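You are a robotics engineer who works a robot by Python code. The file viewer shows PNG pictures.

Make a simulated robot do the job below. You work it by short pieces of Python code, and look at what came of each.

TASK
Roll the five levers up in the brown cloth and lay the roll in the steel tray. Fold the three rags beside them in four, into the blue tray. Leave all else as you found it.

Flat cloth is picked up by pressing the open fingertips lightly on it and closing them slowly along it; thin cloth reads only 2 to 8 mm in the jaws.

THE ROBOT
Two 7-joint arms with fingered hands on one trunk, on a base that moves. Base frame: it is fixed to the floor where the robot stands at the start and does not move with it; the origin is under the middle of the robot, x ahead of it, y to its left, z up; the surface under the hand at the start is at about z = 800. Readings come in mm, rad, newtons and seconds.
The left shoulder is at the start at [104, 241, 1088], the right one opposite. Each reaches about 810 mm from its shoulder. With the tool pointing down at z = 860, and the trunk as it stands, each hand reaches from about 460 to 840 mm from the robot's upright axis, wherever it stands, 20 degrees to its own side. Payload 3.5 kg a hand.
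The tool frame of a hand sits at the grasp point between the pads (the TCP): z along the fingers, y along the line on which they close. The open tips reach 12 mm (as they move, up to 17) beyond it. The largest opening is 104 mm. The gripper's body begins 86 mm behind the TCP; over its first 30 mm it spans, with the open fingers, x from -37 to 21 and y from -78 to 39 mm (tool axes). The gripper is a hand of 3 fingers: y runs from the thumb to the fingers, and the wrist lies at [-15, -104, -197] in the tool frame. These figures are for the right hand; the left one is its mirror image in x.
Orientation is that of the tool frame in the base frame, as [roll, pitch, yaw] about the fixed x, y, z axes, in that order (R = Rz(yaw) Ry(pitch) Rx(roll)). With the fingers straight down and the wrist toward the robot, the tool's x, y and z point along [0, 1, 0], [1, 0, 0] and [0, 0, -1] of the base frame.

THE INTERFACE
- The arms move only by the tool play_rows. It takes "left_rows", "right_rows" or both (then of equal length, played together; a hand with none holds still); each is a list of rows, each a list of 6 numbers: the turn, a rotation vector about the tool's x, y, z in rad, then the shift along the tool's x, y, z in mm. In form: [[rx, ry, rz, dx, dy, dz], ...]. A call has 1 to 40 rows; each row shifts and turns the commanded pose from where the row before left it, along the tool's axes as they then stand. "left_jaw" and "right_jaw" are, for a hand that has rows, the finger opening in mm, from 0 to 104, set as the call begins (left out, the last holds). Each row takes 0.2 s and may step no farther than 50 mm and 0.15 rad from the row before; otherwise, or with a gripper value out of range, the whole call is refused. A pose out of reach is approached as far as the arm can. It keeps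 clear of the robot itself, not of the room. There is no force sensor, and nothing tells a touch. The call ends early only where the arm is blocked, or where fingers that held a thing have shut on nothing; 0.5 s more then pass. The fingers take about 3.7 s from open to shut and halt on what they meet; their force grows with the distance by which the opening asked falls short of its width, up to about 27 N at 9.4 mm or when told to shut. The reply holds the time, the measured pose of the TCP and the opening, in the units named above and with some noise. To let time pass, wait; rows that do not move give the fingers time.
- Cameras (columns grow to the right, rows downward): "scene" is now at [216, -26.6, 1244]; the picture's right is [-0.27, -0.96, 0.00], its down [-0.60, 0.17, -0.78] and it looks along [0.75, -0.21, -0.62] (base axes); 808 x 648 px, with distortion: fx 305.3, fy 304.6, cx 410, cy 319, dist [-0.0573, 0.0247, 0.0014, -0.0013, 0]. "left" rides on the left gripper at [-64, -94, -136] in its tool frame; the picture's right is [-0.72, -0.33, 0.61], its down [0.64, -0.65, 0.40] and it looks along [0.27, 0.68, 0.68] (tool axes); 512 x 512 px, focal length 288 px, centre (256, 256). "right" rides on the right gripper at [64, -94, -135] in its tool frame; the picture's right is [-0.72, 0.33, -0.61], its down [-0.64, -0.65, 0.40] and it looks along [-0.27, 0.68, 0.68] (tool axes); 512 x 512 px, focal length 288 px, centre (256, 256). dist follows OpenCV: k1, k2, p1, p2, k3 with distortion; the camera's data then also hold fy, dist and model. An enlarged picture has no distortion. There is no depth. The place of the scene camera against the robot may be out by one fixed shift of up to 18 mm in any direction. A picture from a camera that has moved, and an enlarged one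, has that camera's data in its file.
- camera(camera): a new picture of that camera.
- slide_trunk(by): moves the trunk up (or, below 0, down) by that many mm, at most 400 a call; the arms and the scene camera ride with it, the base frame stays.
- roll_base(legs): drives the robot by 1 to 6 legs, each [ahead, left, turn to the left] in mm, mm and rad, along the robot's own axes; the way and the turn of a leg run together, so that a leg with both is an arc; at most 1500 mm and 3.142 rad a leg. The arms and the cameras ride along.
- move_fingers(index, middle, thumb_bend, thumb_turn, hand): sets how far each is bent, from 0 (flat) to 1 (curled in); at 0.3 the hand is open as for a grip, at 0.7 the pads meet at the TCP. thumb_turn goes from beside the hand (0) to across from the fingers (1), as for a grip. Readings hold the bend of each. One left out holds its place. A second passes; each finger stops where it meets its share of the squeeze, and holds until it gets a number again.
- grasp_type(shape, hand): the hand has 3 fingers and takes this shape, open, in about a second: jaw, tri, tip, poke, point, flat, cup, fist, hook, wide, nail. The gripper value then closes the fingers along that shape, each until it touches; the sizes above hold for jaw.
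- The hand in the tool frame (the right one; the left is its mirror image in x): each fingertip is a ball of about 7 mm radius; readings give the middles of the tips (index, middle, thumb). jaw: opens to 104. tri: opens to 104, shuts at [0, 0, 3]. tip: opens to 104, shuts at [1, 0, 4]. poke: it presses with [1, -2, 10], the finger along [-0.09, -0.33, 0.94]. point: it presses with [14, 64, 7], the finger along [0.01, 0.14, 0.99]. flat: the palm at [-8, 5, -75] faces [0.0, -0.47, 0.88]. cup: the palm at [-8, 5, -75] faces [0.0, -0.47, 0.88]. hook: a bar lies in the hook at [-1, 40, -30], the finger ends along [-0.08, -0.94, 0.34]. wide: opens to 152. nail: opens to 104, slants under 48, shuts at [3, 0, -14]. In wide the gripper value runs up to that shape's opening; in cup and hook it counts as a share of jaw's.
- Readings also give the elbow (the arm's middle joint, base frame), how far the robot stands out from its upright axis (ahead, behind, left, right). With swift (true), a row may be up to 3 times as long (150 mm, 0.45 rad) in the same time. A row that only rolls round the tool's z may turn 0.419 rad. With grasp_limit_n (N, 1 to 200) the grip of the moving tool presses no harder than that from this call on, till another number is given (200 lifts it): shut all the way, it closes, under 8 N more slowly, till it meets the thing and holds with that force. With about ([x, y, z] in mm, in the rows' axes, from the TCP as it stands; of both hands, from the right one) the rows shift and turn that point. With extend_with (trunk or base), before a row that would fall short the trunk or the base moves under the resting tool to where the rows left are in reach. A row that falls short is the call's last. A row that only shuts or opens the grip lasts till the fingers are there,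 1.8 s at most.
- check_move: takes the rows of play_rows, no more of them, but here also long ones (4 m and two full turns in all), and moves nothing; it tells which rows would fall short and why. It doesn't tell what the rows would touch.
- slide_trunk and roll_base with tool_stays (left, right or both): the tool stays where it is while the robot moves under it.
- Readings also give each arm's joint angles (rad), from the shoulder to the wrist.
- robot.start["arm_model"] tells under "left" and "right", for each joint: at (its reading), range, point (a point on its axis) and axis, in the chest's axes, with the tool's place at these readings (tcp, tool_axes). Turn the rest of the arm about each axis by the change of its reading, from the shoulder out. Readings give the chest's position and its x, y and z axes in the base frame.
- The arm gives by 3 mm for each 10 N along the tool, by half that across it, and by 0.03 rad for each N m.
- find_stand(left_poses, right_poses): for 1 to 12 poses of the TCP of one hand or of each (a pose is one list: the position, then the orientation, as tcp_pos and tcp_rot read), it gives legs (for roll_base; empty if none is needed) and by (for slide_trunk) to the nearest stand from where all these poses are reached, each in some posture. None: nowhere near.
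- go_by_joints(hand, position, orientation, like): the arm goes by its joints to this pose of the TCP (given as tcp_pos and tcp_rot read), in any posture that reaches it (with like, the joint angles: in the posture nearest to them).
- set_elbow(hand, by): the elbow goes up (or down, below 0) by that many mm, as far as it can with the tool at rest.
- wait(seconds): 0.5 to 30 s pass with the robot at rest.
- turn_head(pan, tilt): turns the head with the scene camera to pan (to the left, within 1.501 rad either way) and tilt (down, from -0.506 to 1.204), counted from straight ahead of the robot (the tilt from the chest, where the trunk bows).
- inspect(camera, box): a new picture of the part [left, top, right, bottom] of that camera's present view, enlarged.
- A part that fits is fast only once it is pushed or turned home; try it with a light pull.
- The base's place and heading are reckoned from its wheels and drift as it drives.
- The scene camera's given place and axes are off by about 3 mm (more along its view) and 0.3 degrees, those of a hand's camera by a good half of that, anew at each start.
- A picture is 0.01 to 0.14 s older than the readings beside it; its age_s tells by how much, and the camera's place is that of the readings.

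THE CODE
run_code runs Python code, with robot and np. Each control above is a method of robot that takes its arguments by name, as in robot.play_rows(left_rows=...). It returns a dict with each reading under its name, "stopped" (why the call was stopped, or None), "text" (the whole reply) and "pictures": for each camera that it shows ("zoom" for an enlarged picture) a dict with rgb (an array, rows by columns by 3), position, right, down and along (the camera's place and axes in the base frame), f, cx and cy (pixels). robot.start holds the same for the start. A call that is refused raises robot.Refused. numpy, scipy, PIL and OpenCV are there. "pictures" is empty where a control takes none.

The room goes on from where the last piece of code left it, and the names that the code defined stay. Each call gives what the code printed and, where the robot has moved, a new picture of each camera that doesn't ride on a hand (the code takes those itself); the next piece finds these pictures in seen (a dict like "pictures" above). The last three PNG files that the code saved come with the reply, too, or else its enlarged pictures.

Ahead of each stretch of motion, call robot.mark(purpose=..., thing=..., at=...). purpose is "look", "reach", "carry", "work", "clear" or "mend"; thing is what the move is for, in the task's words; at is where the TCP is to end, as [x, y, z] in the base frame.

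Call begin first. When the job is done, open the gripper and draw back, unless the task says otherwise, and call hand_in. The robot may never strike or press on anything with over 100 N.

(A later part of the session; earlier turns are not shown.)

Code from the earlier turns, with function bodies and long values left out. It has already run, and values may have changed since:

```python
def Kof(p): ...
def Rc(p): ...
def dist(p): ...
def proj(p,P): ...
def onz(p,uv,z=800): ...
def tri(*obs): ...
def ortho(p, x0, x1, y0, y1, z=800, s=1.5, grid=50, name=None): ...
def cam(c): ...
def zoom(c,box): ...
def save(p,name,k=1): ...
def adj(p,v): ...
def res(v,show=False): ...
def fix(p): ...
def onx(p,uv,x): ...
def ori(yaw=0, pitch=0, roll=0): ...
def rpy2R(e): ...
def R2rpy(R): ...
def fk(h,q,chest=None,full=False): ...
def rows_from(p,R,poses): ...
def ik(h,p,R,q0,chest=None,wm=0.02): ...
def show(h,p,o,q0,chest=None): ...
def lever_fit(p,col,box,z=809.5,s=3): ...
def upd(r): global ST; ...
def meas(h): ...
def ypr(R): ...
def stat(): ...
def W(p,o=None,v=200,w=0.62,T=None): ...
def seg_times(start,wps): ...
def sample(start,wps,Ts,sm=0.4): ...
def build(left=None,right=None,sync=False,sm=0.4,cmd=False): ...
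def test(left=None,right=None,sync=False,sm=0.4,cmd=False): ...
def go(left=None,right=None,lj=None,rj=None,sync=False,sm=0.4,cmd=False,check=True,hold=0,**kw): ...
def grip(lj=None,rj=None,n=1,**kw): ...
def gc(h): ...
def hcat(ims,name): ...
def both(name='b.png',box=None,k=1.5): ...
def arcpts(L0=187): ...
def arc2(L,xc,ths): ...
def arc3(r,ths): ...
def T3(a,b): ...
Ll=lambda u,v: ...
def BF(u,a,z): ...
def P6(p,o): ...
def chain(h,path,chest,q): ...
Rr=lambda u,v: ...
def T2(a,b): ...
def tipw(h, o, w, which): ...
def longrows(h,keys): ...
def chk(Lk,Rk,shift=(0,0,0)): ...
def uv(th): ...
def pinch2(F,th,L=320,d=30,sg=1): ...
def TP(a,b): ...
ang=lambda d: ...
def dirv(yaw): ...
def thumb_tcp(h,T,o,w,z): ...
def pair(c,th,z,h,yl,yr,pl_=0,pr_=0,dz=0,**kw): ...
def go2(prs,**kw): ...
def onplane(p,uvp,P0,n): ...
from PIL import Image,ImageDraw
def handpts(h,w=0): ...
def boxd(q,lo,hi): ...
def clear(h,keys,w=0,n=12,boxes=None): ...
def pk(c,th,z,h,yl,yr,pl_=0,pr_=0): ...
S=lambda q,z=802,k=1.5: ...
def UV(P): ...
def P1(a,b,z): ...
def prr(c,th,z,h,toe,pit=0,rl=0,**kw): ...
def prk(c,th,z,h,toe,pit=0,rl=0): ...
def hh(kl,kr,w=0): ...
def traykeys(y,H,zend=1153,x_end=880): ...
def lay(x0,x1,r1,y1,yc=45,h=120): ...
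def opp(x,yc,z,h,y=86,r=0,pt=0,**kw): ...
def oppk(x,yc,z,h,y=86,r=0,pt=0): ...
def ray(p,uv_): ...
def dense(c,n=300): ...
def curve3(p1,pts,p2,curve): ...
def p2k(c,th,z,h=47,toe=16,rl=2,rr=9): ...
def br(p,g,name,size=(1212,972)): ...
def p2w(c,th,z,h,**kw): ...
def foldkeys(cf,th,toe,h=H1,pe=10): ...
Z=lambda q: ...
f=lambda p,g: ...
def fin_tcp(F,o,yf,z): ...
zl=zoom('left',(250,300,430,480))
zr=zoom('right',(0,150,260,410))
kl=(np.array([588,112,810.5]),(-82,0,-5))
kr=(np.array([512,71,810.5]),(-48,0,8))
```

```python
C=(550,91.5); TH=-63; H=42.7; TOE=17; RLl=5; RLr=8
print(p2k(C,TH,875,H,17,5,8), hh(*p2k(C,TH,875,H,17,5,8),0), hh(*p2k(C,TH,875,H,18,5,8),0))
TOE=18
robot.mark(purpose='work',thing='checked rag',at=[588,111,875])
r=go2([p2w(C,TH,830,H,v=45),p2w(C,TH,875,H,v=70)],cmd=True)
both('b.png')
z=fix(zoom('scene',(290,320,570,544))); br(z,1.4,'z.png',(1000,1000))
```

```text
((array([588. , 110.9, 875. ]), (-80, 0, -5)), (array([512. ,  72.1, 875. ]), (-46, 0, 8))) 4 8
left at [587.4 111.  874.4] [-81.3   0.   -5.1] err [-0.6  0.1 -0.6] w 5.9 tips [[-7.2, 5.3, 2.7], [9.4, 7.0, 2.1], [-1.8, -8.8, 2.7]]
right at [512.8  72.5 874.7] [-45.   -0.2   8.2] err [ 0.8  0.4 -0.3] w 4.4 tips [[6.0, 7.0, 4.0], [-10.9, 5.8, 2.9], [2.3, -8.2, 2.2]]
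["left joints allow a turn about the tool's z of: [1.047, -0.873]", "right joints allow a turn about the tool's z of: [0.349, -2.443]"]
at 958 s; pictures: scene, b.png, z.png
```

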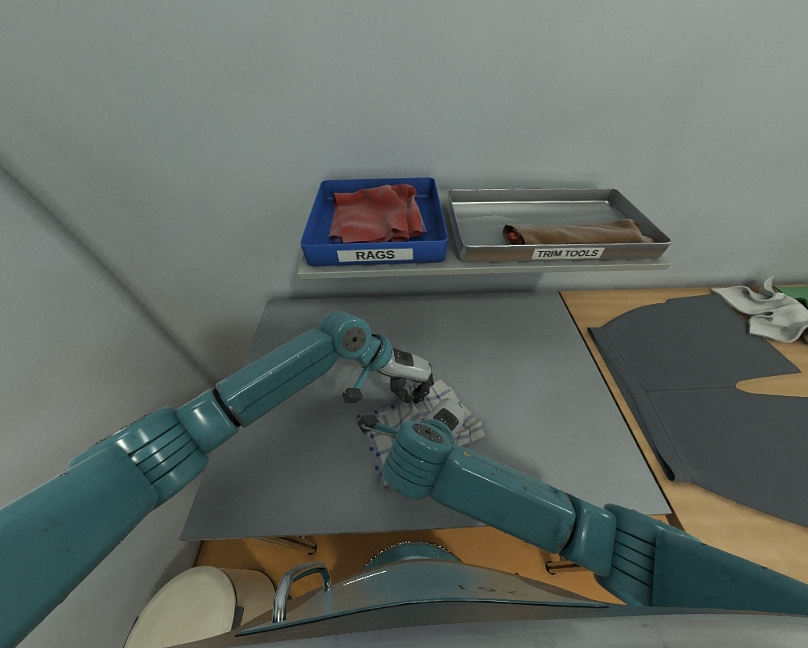

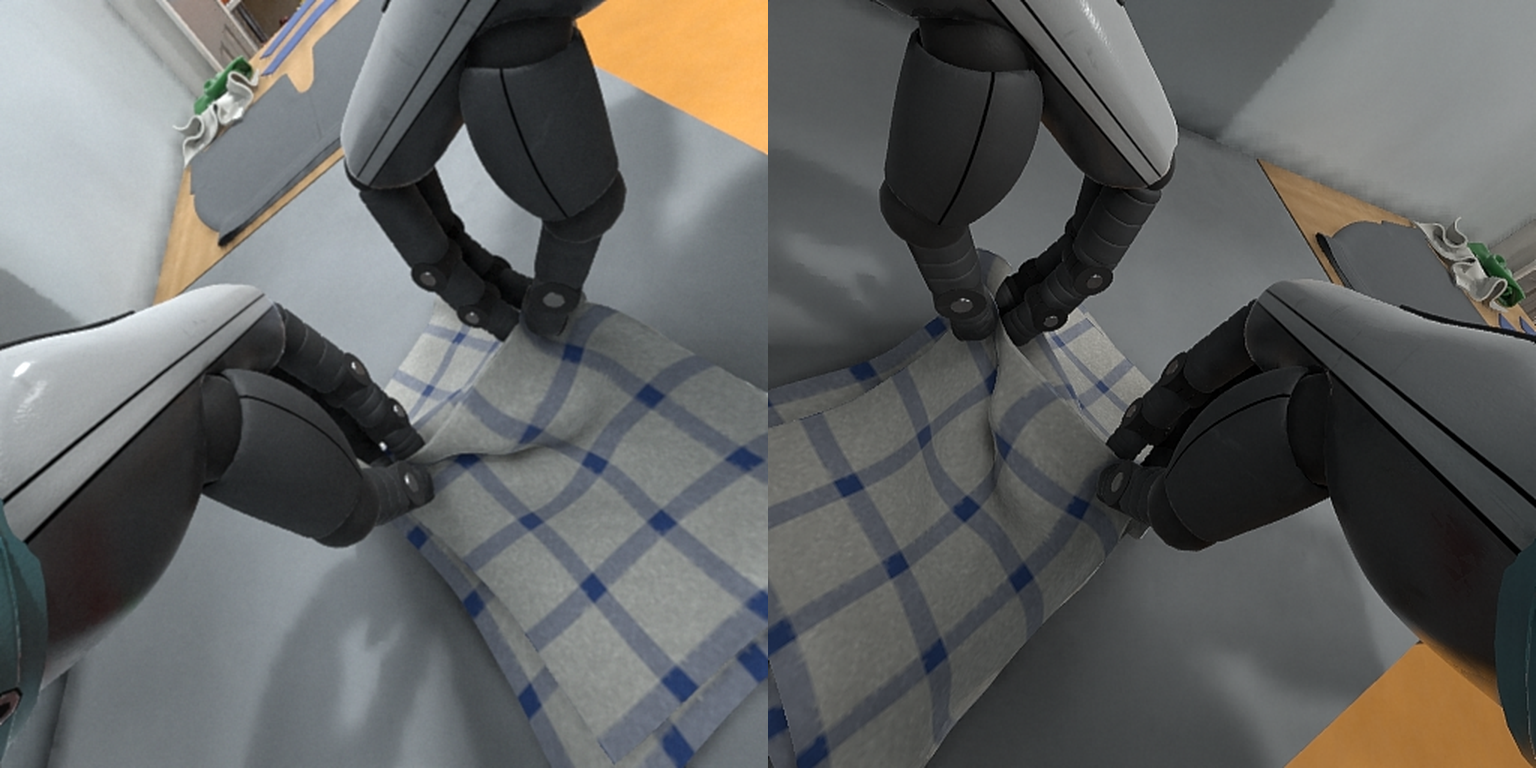

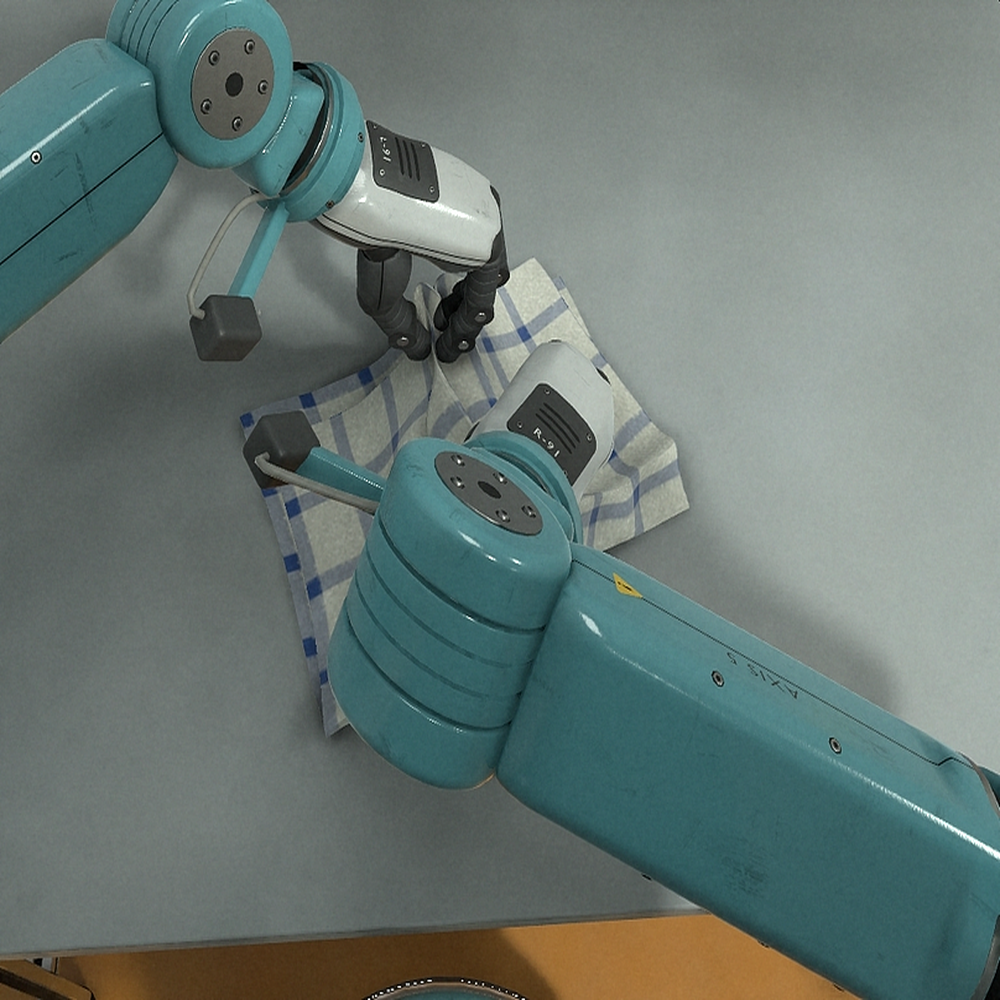

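```python
YT=154
keys=[p2k(C,TH,965,H,18,5,8),prk((560,90),-22,1040,H,18,10,7),prk((575,135),0,1200,H,18,22,7),prk((640,YT),0,1297,H,18,25,7)]
for a,b in keys: print(hh(a,b,0))
print(chk([a for a,b in keys],[b for a,b in keys]))
print(clear('left',[a for a,b in keys]),clear('right',[b for a,b in keys]))
zt=fix(zoom('scene',(270,130,480,298))); br(zt,1.3,'zt.png',(1000,1000))
ortho(zt,680,960,20,310,z=1152,s=3,grid=25,name='ot.png')
```

```text
8
24
39
42
every row is in reach
left fingertips at the last pose, as now bent (base frame): [[643.0, 188.0, 1298.0], [649.0, 204.0, 1298.0], [631.0, 197.0, 1292.0]]
right fingertips at the last pose, as now bent (base frame): [[646.0, 122.0, 1297.0], [651.0, 105.0, 1295.0], [633.0, 113.0, 1292.0]]
(27, 11, array([588., 111., 965.])) (93, 1, array([ 593.,   97., 1226.]))
at 958 s; pictures: scene, zt.png, ot.png
```

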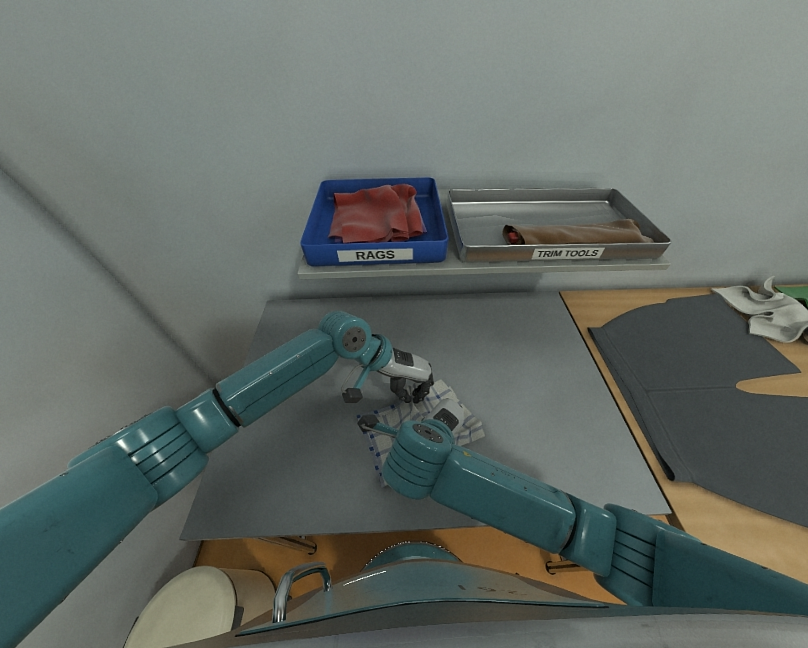

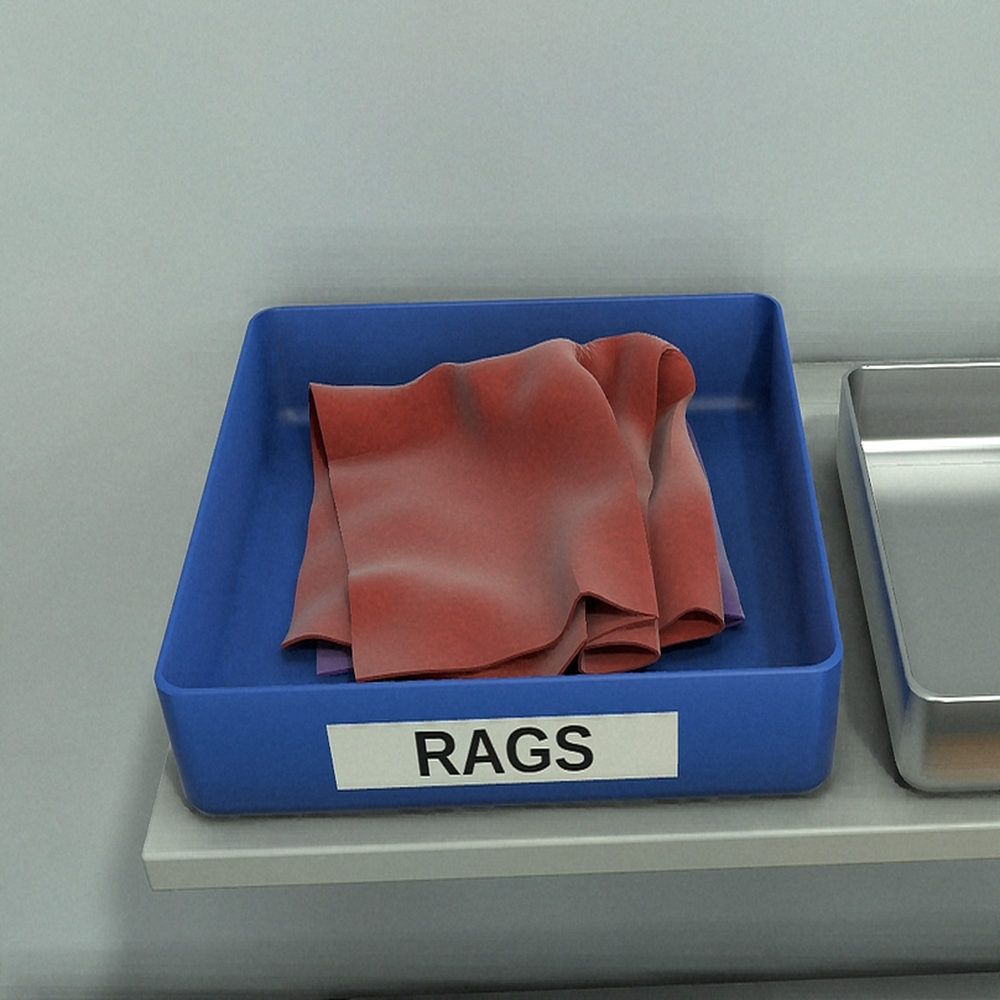

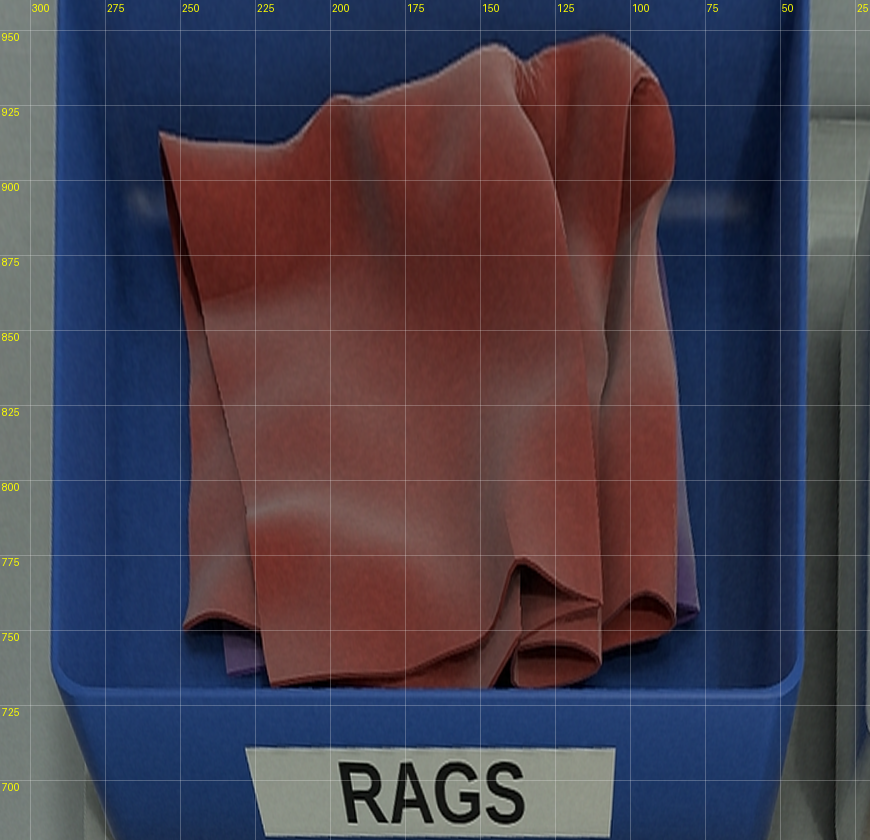

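```python
H=44
keys=[p2k((543,90),-60,965,H,18,5,8),prk((555,92),-22,1040,H,18,10,7),prk((572,135),0,1200,H,18,22,7)]
print(chk([a for a,b in keys],[b for a,b in keys]))
print(clear('left',[a for a,b in keys]),clear('right',[b for a,b in keys]))
prs=[(W(*a,v=v_),W(*b,v=v_)) for (a,b),v_ in zip(keys,(90,110,140))]
print(test([a for a,b in prs],[b for a,b in prs],True,0.4,True))
robot.mark(purpose='carry',thing='checked rag',at=[572,179,1200])
r=go2(prs,cmd=True)
both('b.png')
z=fix(zoom('scene',(250,170,520,440))); br(z,1.4,'z.png',(1000,1000))
```

```text
every row is in reach
left fingertips at the last pose, as now bent (base frame): [[575.0, 170.0, 1201.0], [582.0, 186.0, 1200.0], [563.0, 179.0, 1196.0]]
right fingertips at the last pose, as now bent (base frame): [[577.0, 101.0, 1199.0], [582.0, 85.0, 1198.0], [565.0, 93.0, 1195.0]]
(38, 11, array([581., 112., 965.])) (102, 1, array([ 563.,   80., 1156.]))
every row is in reach
left at [ 571.6  177.8 1199.9] [-17.8  22.1  -7.6] err [-0.4 -1.2 -0.1] w 3.5 tips [[-1.9, 7.3, 4.1], [9.9, 7.5, 2.8], [1.1, -9.4, 2.6]]
right at [ 571.6   92.8 1199. ] [18.3 21.9  7. ] err [-0.4  1.8 -1. ] w 4.0 tips [[4.2, 8.0, 3.8], [-11.2, 4.8, 2.2], [2.7, -6.5, 1.4]]
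["left joints allow a turn about the tool's z of: [4.363, -0.349]", "right joints allow a turn about the tool's z of: [0.175, -4.363]"]
at 963 s; pictures: scene, b.png, z.png
```

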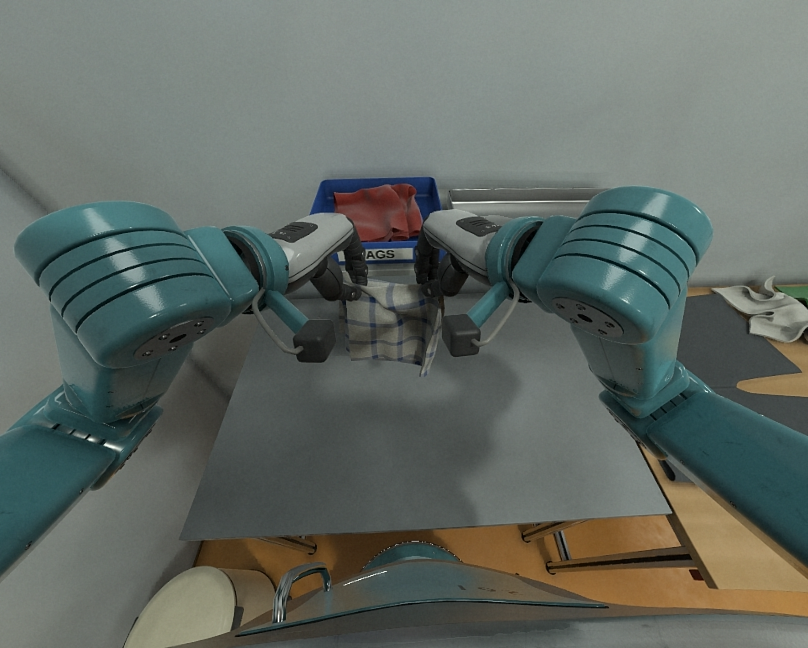

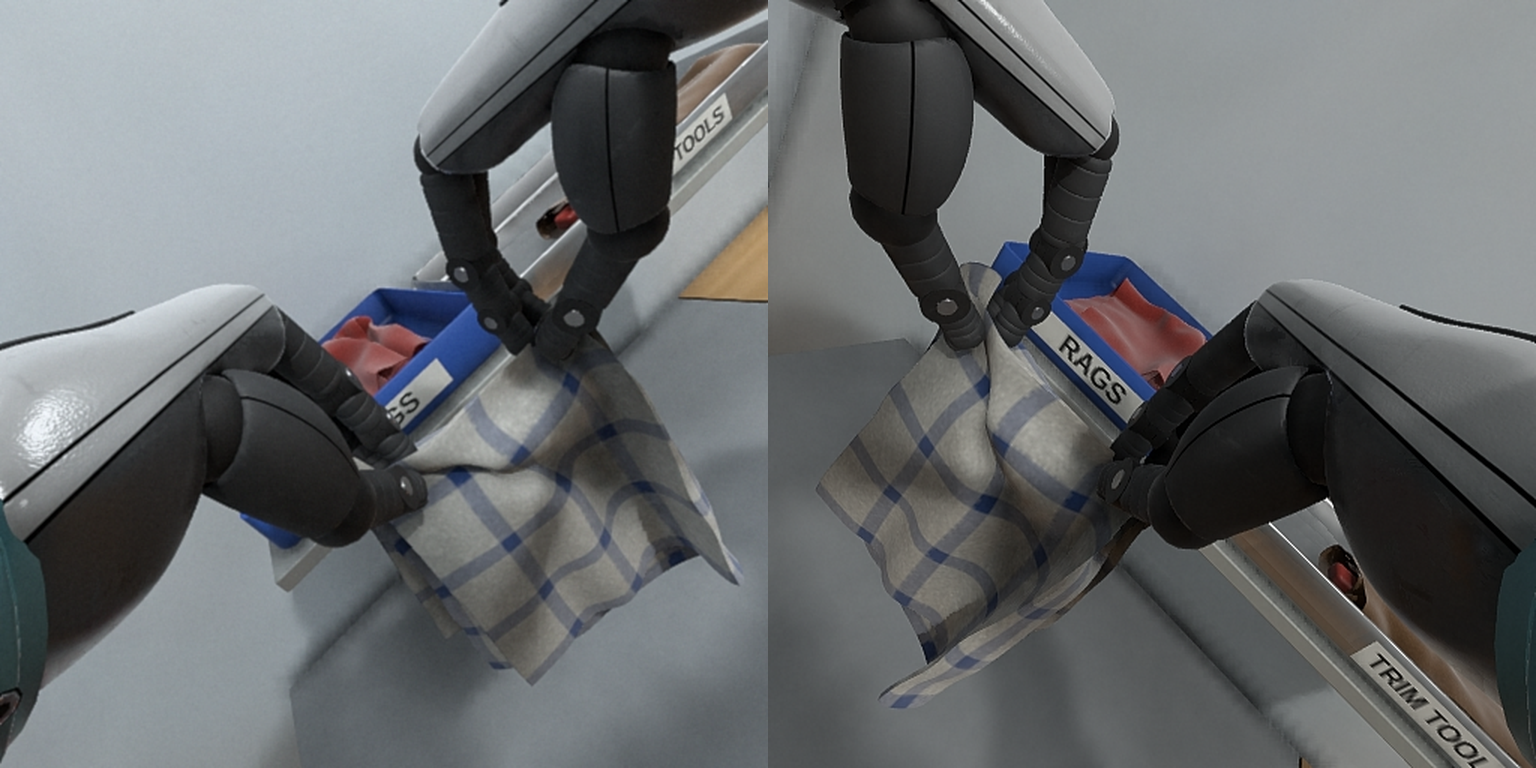

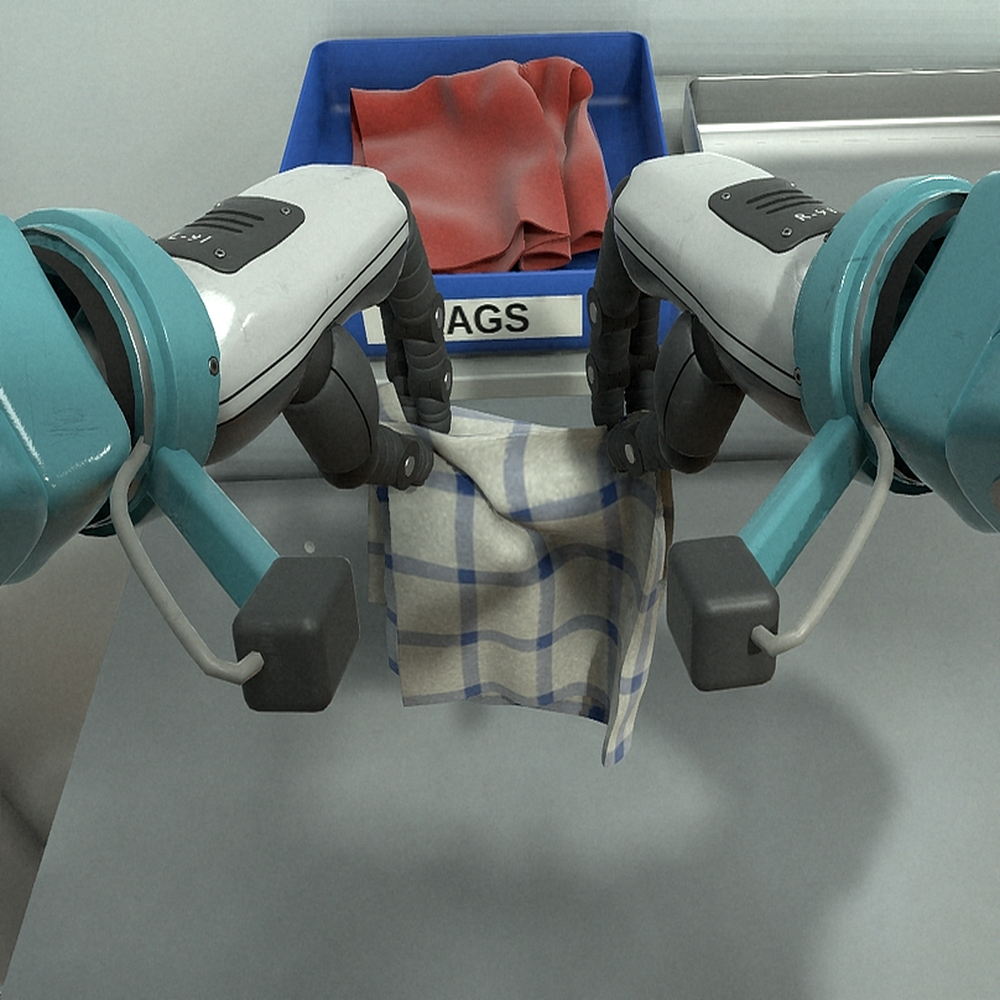

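```python
YT=158
path=[(590,146,1262,24,140),(640,YT,1297,25,120),(700,YT,1270,22,90),(765,YT,1246,19,80),(820,YT,1229,16,70),(850,YT,1218,14.5,50)]
keys=[prk((x,y),0,z_,H,18,p_,7) for x,y,z_,p_,v_ in path]+[prk((876,YT),0,1192,H,18,13,7)]
print(chk([a for a,b in keys],[b for a,b in keys]))
print(clear('left',[a for a,b in keys]),clear('right',[b for a,b in keys]),[hh(a,b,30) for a,b in keys])
prs=[prr((x,y),0,z_,H,18,p_,7,v=v_) for x,y,z_,p_,v_ in path]
print(test([a for a,b in prs],[b for a,b in prs],True,0.4,True))
robot.mark(purpose='carry',thing='checked rag',at=[876,YT+H,1192])
r=go2(prs,cmd=True)
both('b.png')
z=fix(zoom('scene',(270,130,480,298))); br(z,1.3,'z.png',(1000,1000))
```

```text
every row is in reach
left fingertips at the last pose, as now bent (base frame): [[883.0, 198.0, 1191.0], [886.0, 210.0, 1190.0], [868.0, 206.0, 1189.0]]
right fingertips at the last pose, as now bent (base frame): [[885.0, 117.0, 1191.0], [886.0, 102.0, 1190.0], [871.0, 110.0, 1190.0]]
(25, 1, array([ 876.,  202., 1192.])) (25, 1, array([ 876.,  114., 1192.])) [43, 44, 41, 38, 34, 33, 31]
every row is in reach
left at [ 849.4  200.2 1218.7] [-18.1  14.7  -7.3] err [-0.6 -1.8  0.7] w 3.5 tips [[-1.9, 7.3, 4.1], [9.9, 7.5, 2.8], [1.1, -9.4, 2.6]]
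right at [ 850.1  116.1 1217.6] [18.2 14.8  7.3] err [ 0.1  2.1 -0.4] w 4.0 tips [[4.2, 8.0, 3.8], [-11.2, 4.8, 2.2], [2.7, -6.5, 1.4]]
["left joints allow a turn about the tool's z of: [0.698, -1.222]", "right joints allow a turn about the tool's z of: [0.873, -0.524]"]
at 970 s; pictures: scene, b.png, z.png
```

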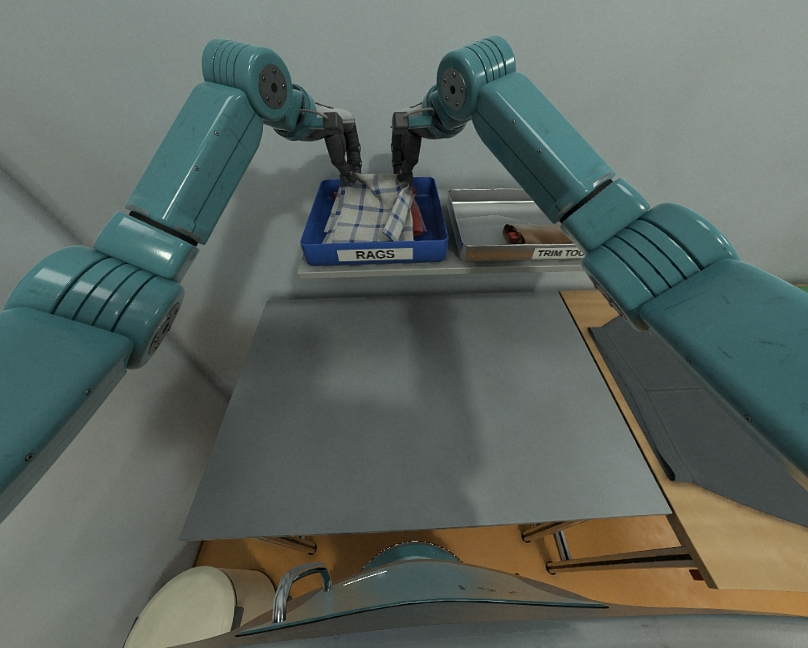

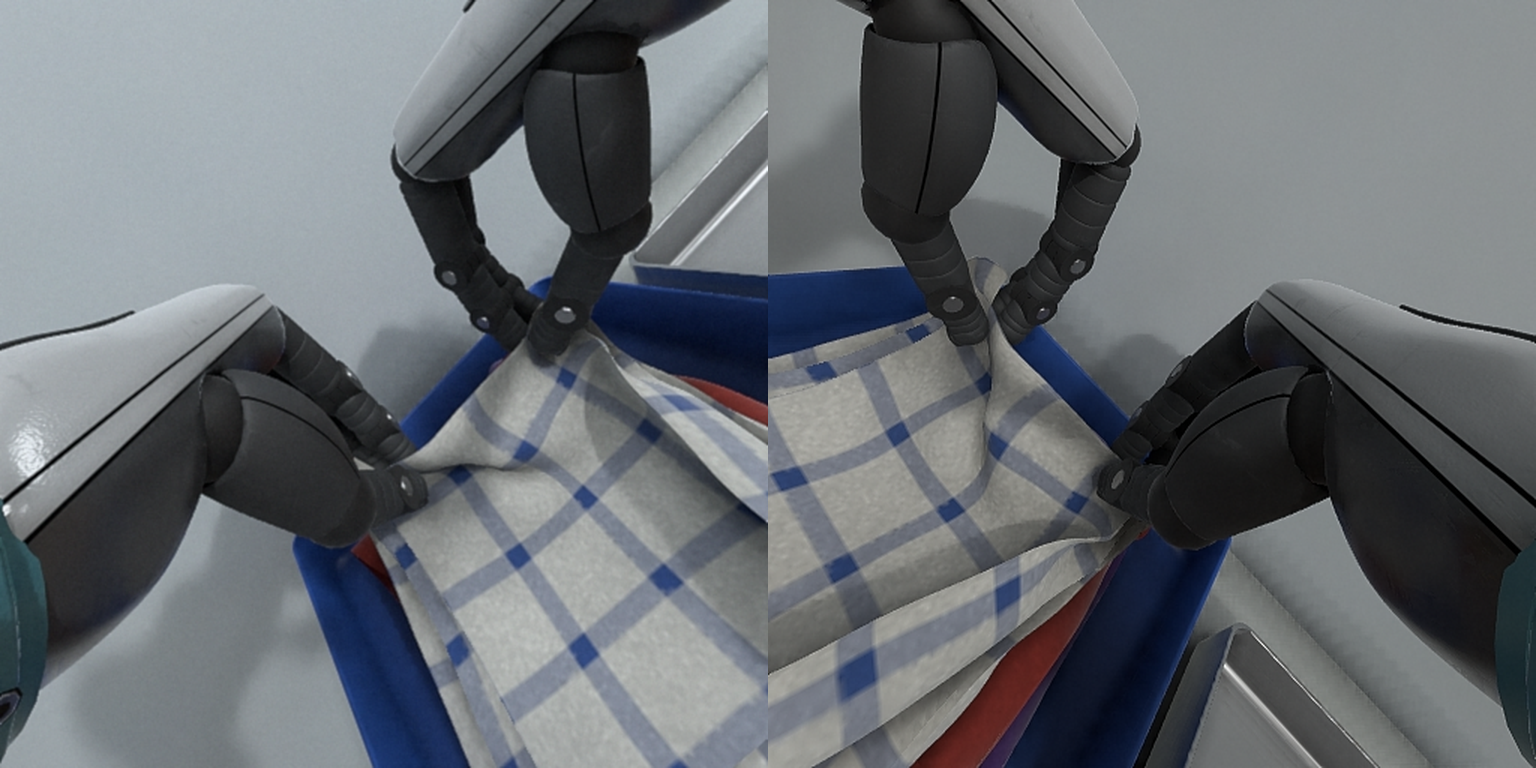

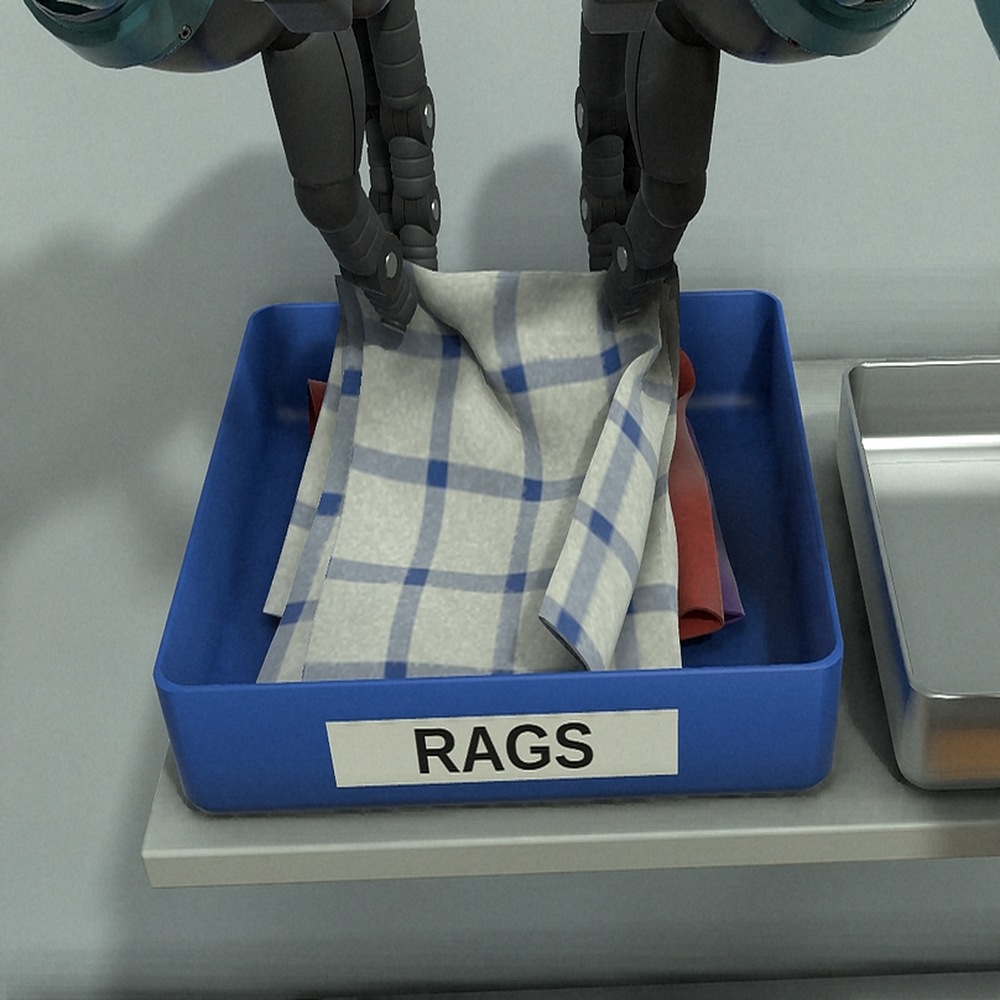

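```python
r=go2([prr((868,YT),0,1203,H,18,13.5,7,v=40),prr((876,YT),0,1191,H,18,13,7,v=30)],cmd=True)
both('b.png')
z=fix(zoom('scene',(270,130,480,298))); br(z,1.3,'z.png',(1000,1000))
```

```text
left at [ 875.   200.2 1191.6] [-18.   13.1  -7.2] err [-1.  -1.8  0.6] w 3.5 tips [[-1.9, 7.3, 4.1], [9.9, 7.5, 2.8], [1.1, -9.4, 2.6]]
right at [ 876.   116.2 1191.4] [18.  13.1  7.3] err [0.  2.2 0.4] w 4.0 tips [[4.2, 8.0, 3.8], [-11.2, 4.8, 2.2], [2.7, -6.5, 1.4]]
["left joints allow a turn about the tool's z of: [0.349, -1.047]", "right joints allow a turn about the tool's z of: [0.524, -0.175]"]
at 977 s; pictures: scene, b.png, z.png
```

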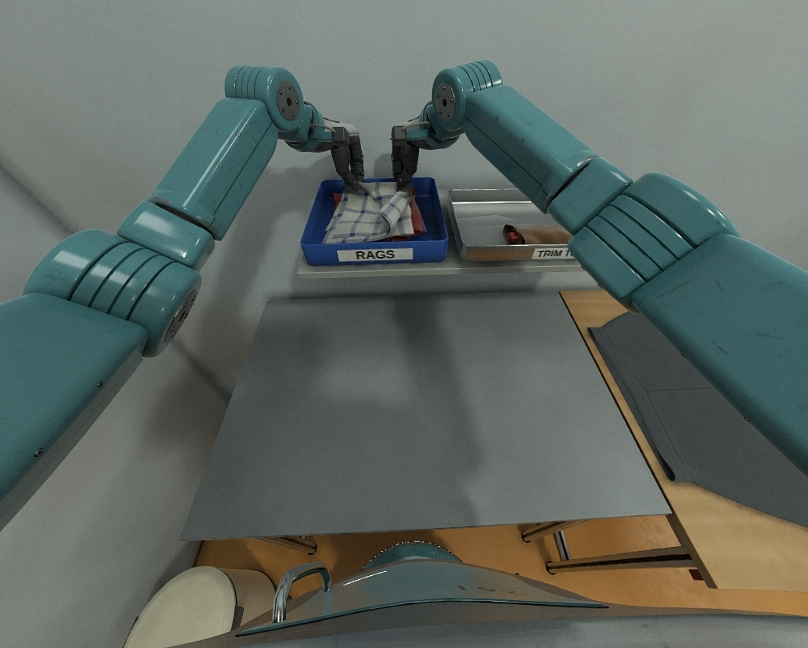

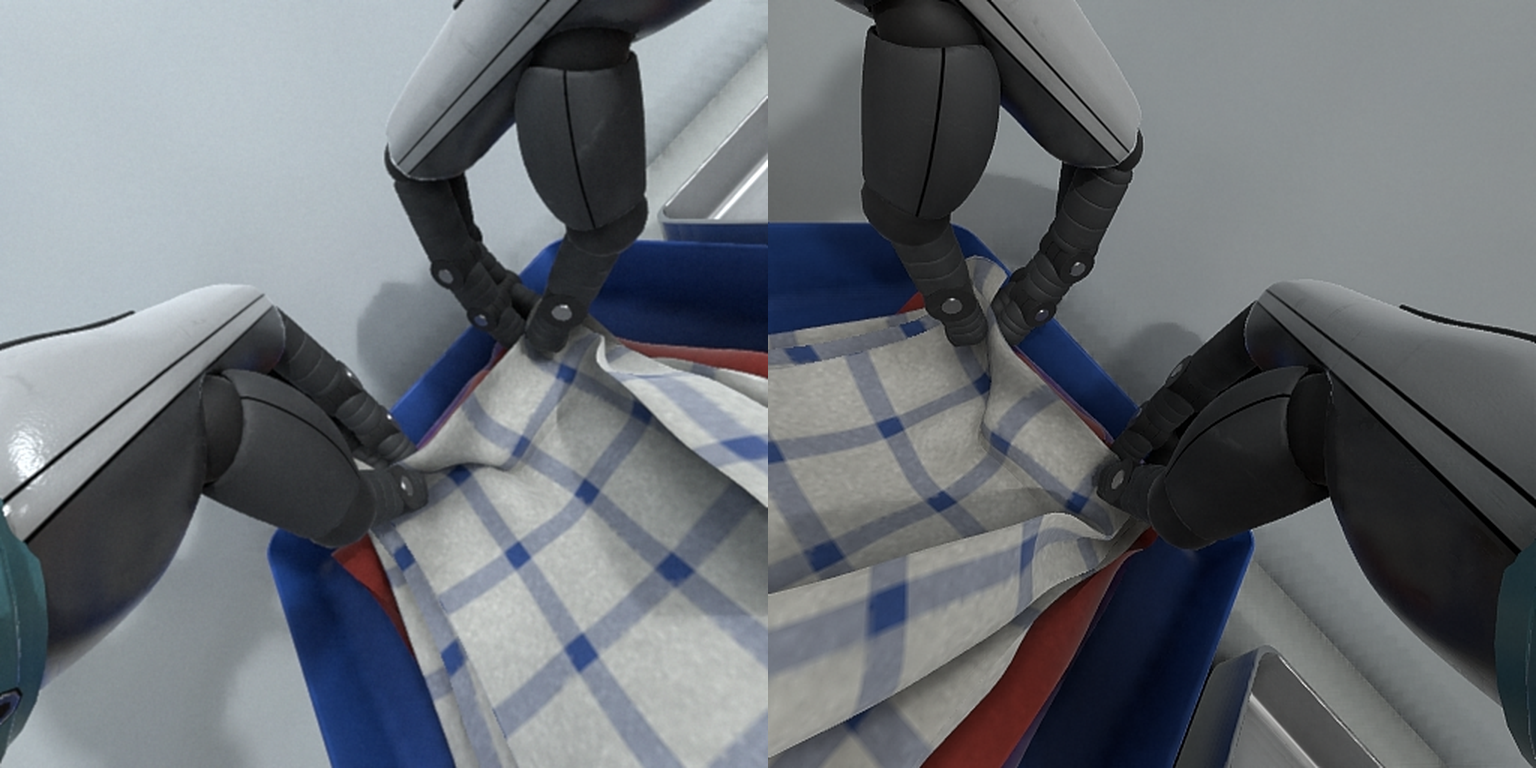

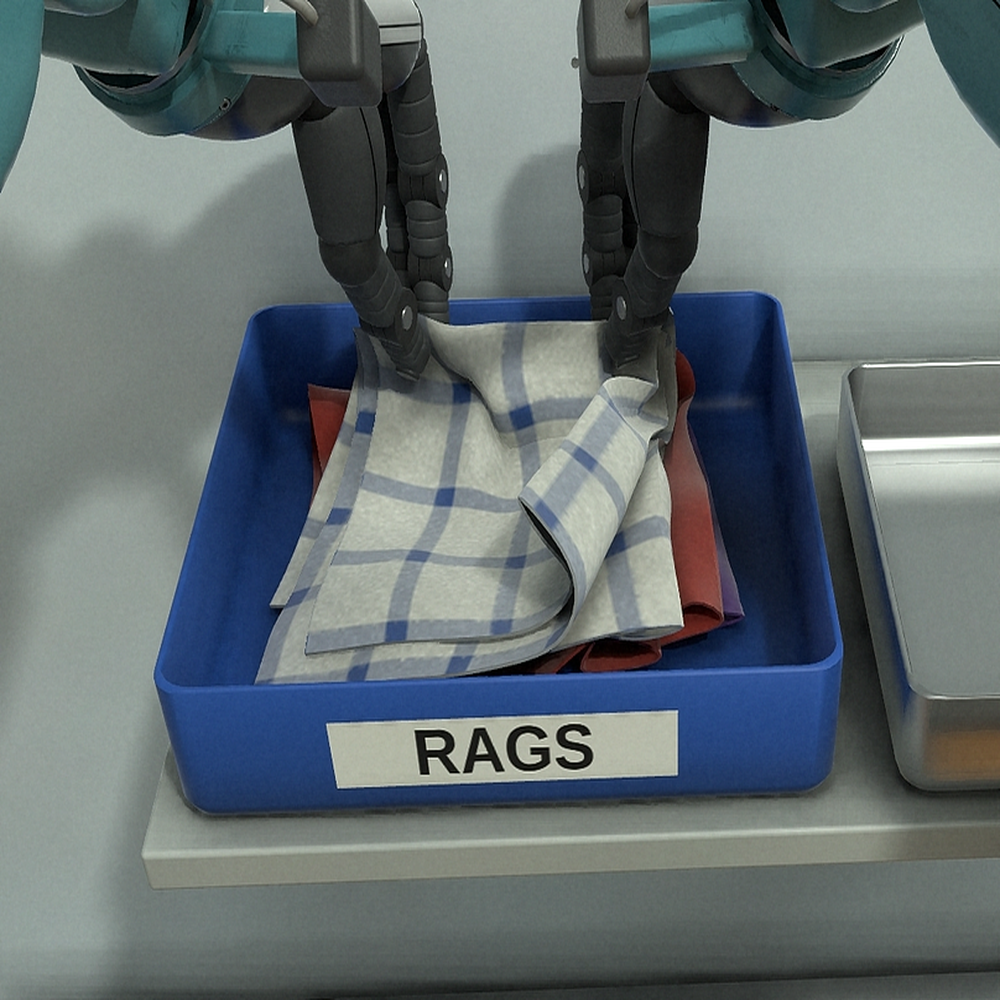

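```python
pL=cam('left'); pR=cam('right'); z=fix(zoom('scene',(270,130,480,298)))
print(z['rgb'].shape)
hS,wS=z['rgb'].shape[:2]
S=lambda a,b:(z,(a*wS/1000,b*hS/1000))
Lc=lambda a,b:(pL,(a/1.5,b/1.5))
Rc=lambda a,b:(pR,((a-768)/1.5,b/1.5))
print('flap sq',tri(S(580,457),Lc(743,447),Rc(887,608)))
print('flap sq LR',tri(Lc(743,447),Rc(887,608)))
print('sq a',tri(S(520,415),Lc(522,452),Rc(998,443)))
print('sq b',tri(Lc(588,493),Rc(940,501)))
print('sq c',tri(S(444,497),Lc(581,650),Rc(790,455)))
print('sq d',tri(Lc(675,570),Rc(823,556)))
print('sq e',tri(S(458,393),Lc(517,555),Rc(890,427)))
print(z['position'])
for nm,q in dict(tip=(520,497),mid=(570,570),root=(560,630),sq=(580,457),corner_low=(682,627),fl=(307,650)).items():
    print(nm,[np.round(onz(z,S(*q)[1],zz)[0]).tolist() for zz in(1160,1175,1190,1205,1220)])
z2=fix(zoom('scene',(345,175,435,247))); br(z2,1.4,'z2.png',(1000,1000))
```

```text
(648, 808, 3)
Traceback (most recent call last):
  File "code301", line 7, in <module>
    print('flap sq',tri(S(580,457),Lc(743,447),Rc(887,608)))
                    ~~~^^^^^^^^^^^^^^^^^^^^^^^^^^^^^^^^^^^^
  File "code2", line 30, in tri
    d=ray(p,uv)[0];M=np.eye(3)-np.outer(d,d);A+=M;b+=M@p['position'];L.append((M,p['position']))
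      ~~~^^^^^^
TypeError: <lambda>() missing 1 required positional argument: 'b'
at 979 s; pictures: 1767_zoom.png
```

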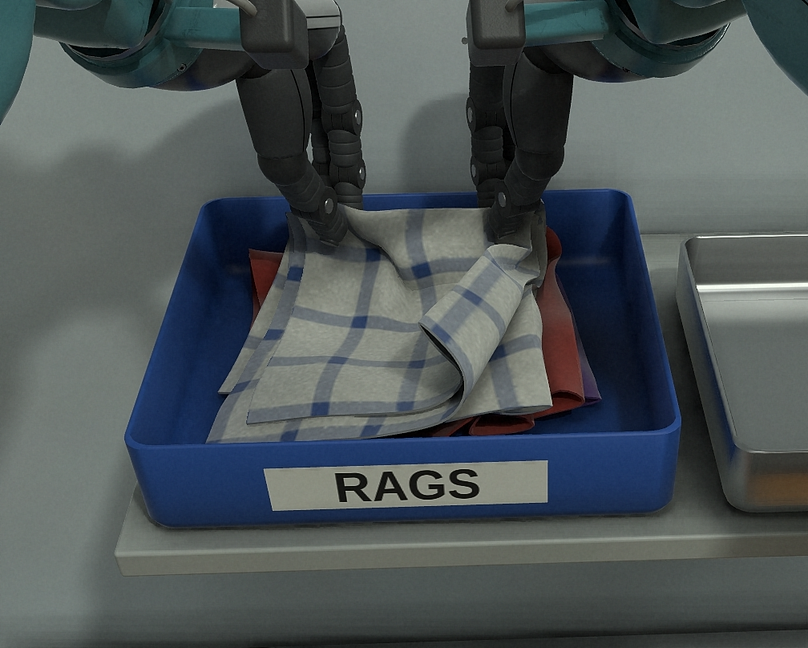

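```python
def Rc(p): return np.array([p['right'],p['down'],p['along']],float)
pL=cam('left'); pR=cam('right'); z=fix(zoom('scene',(300,150,450,270)))
hcat([Image.fromarray(q['rgb']).resize((768,768),Image.LANCZOS) for q in(pL,pR)],'b.png')
br(z,1.3,'z.png',(1212,972))
```

```text
at 979 s; pictures: b.png, z.png
```

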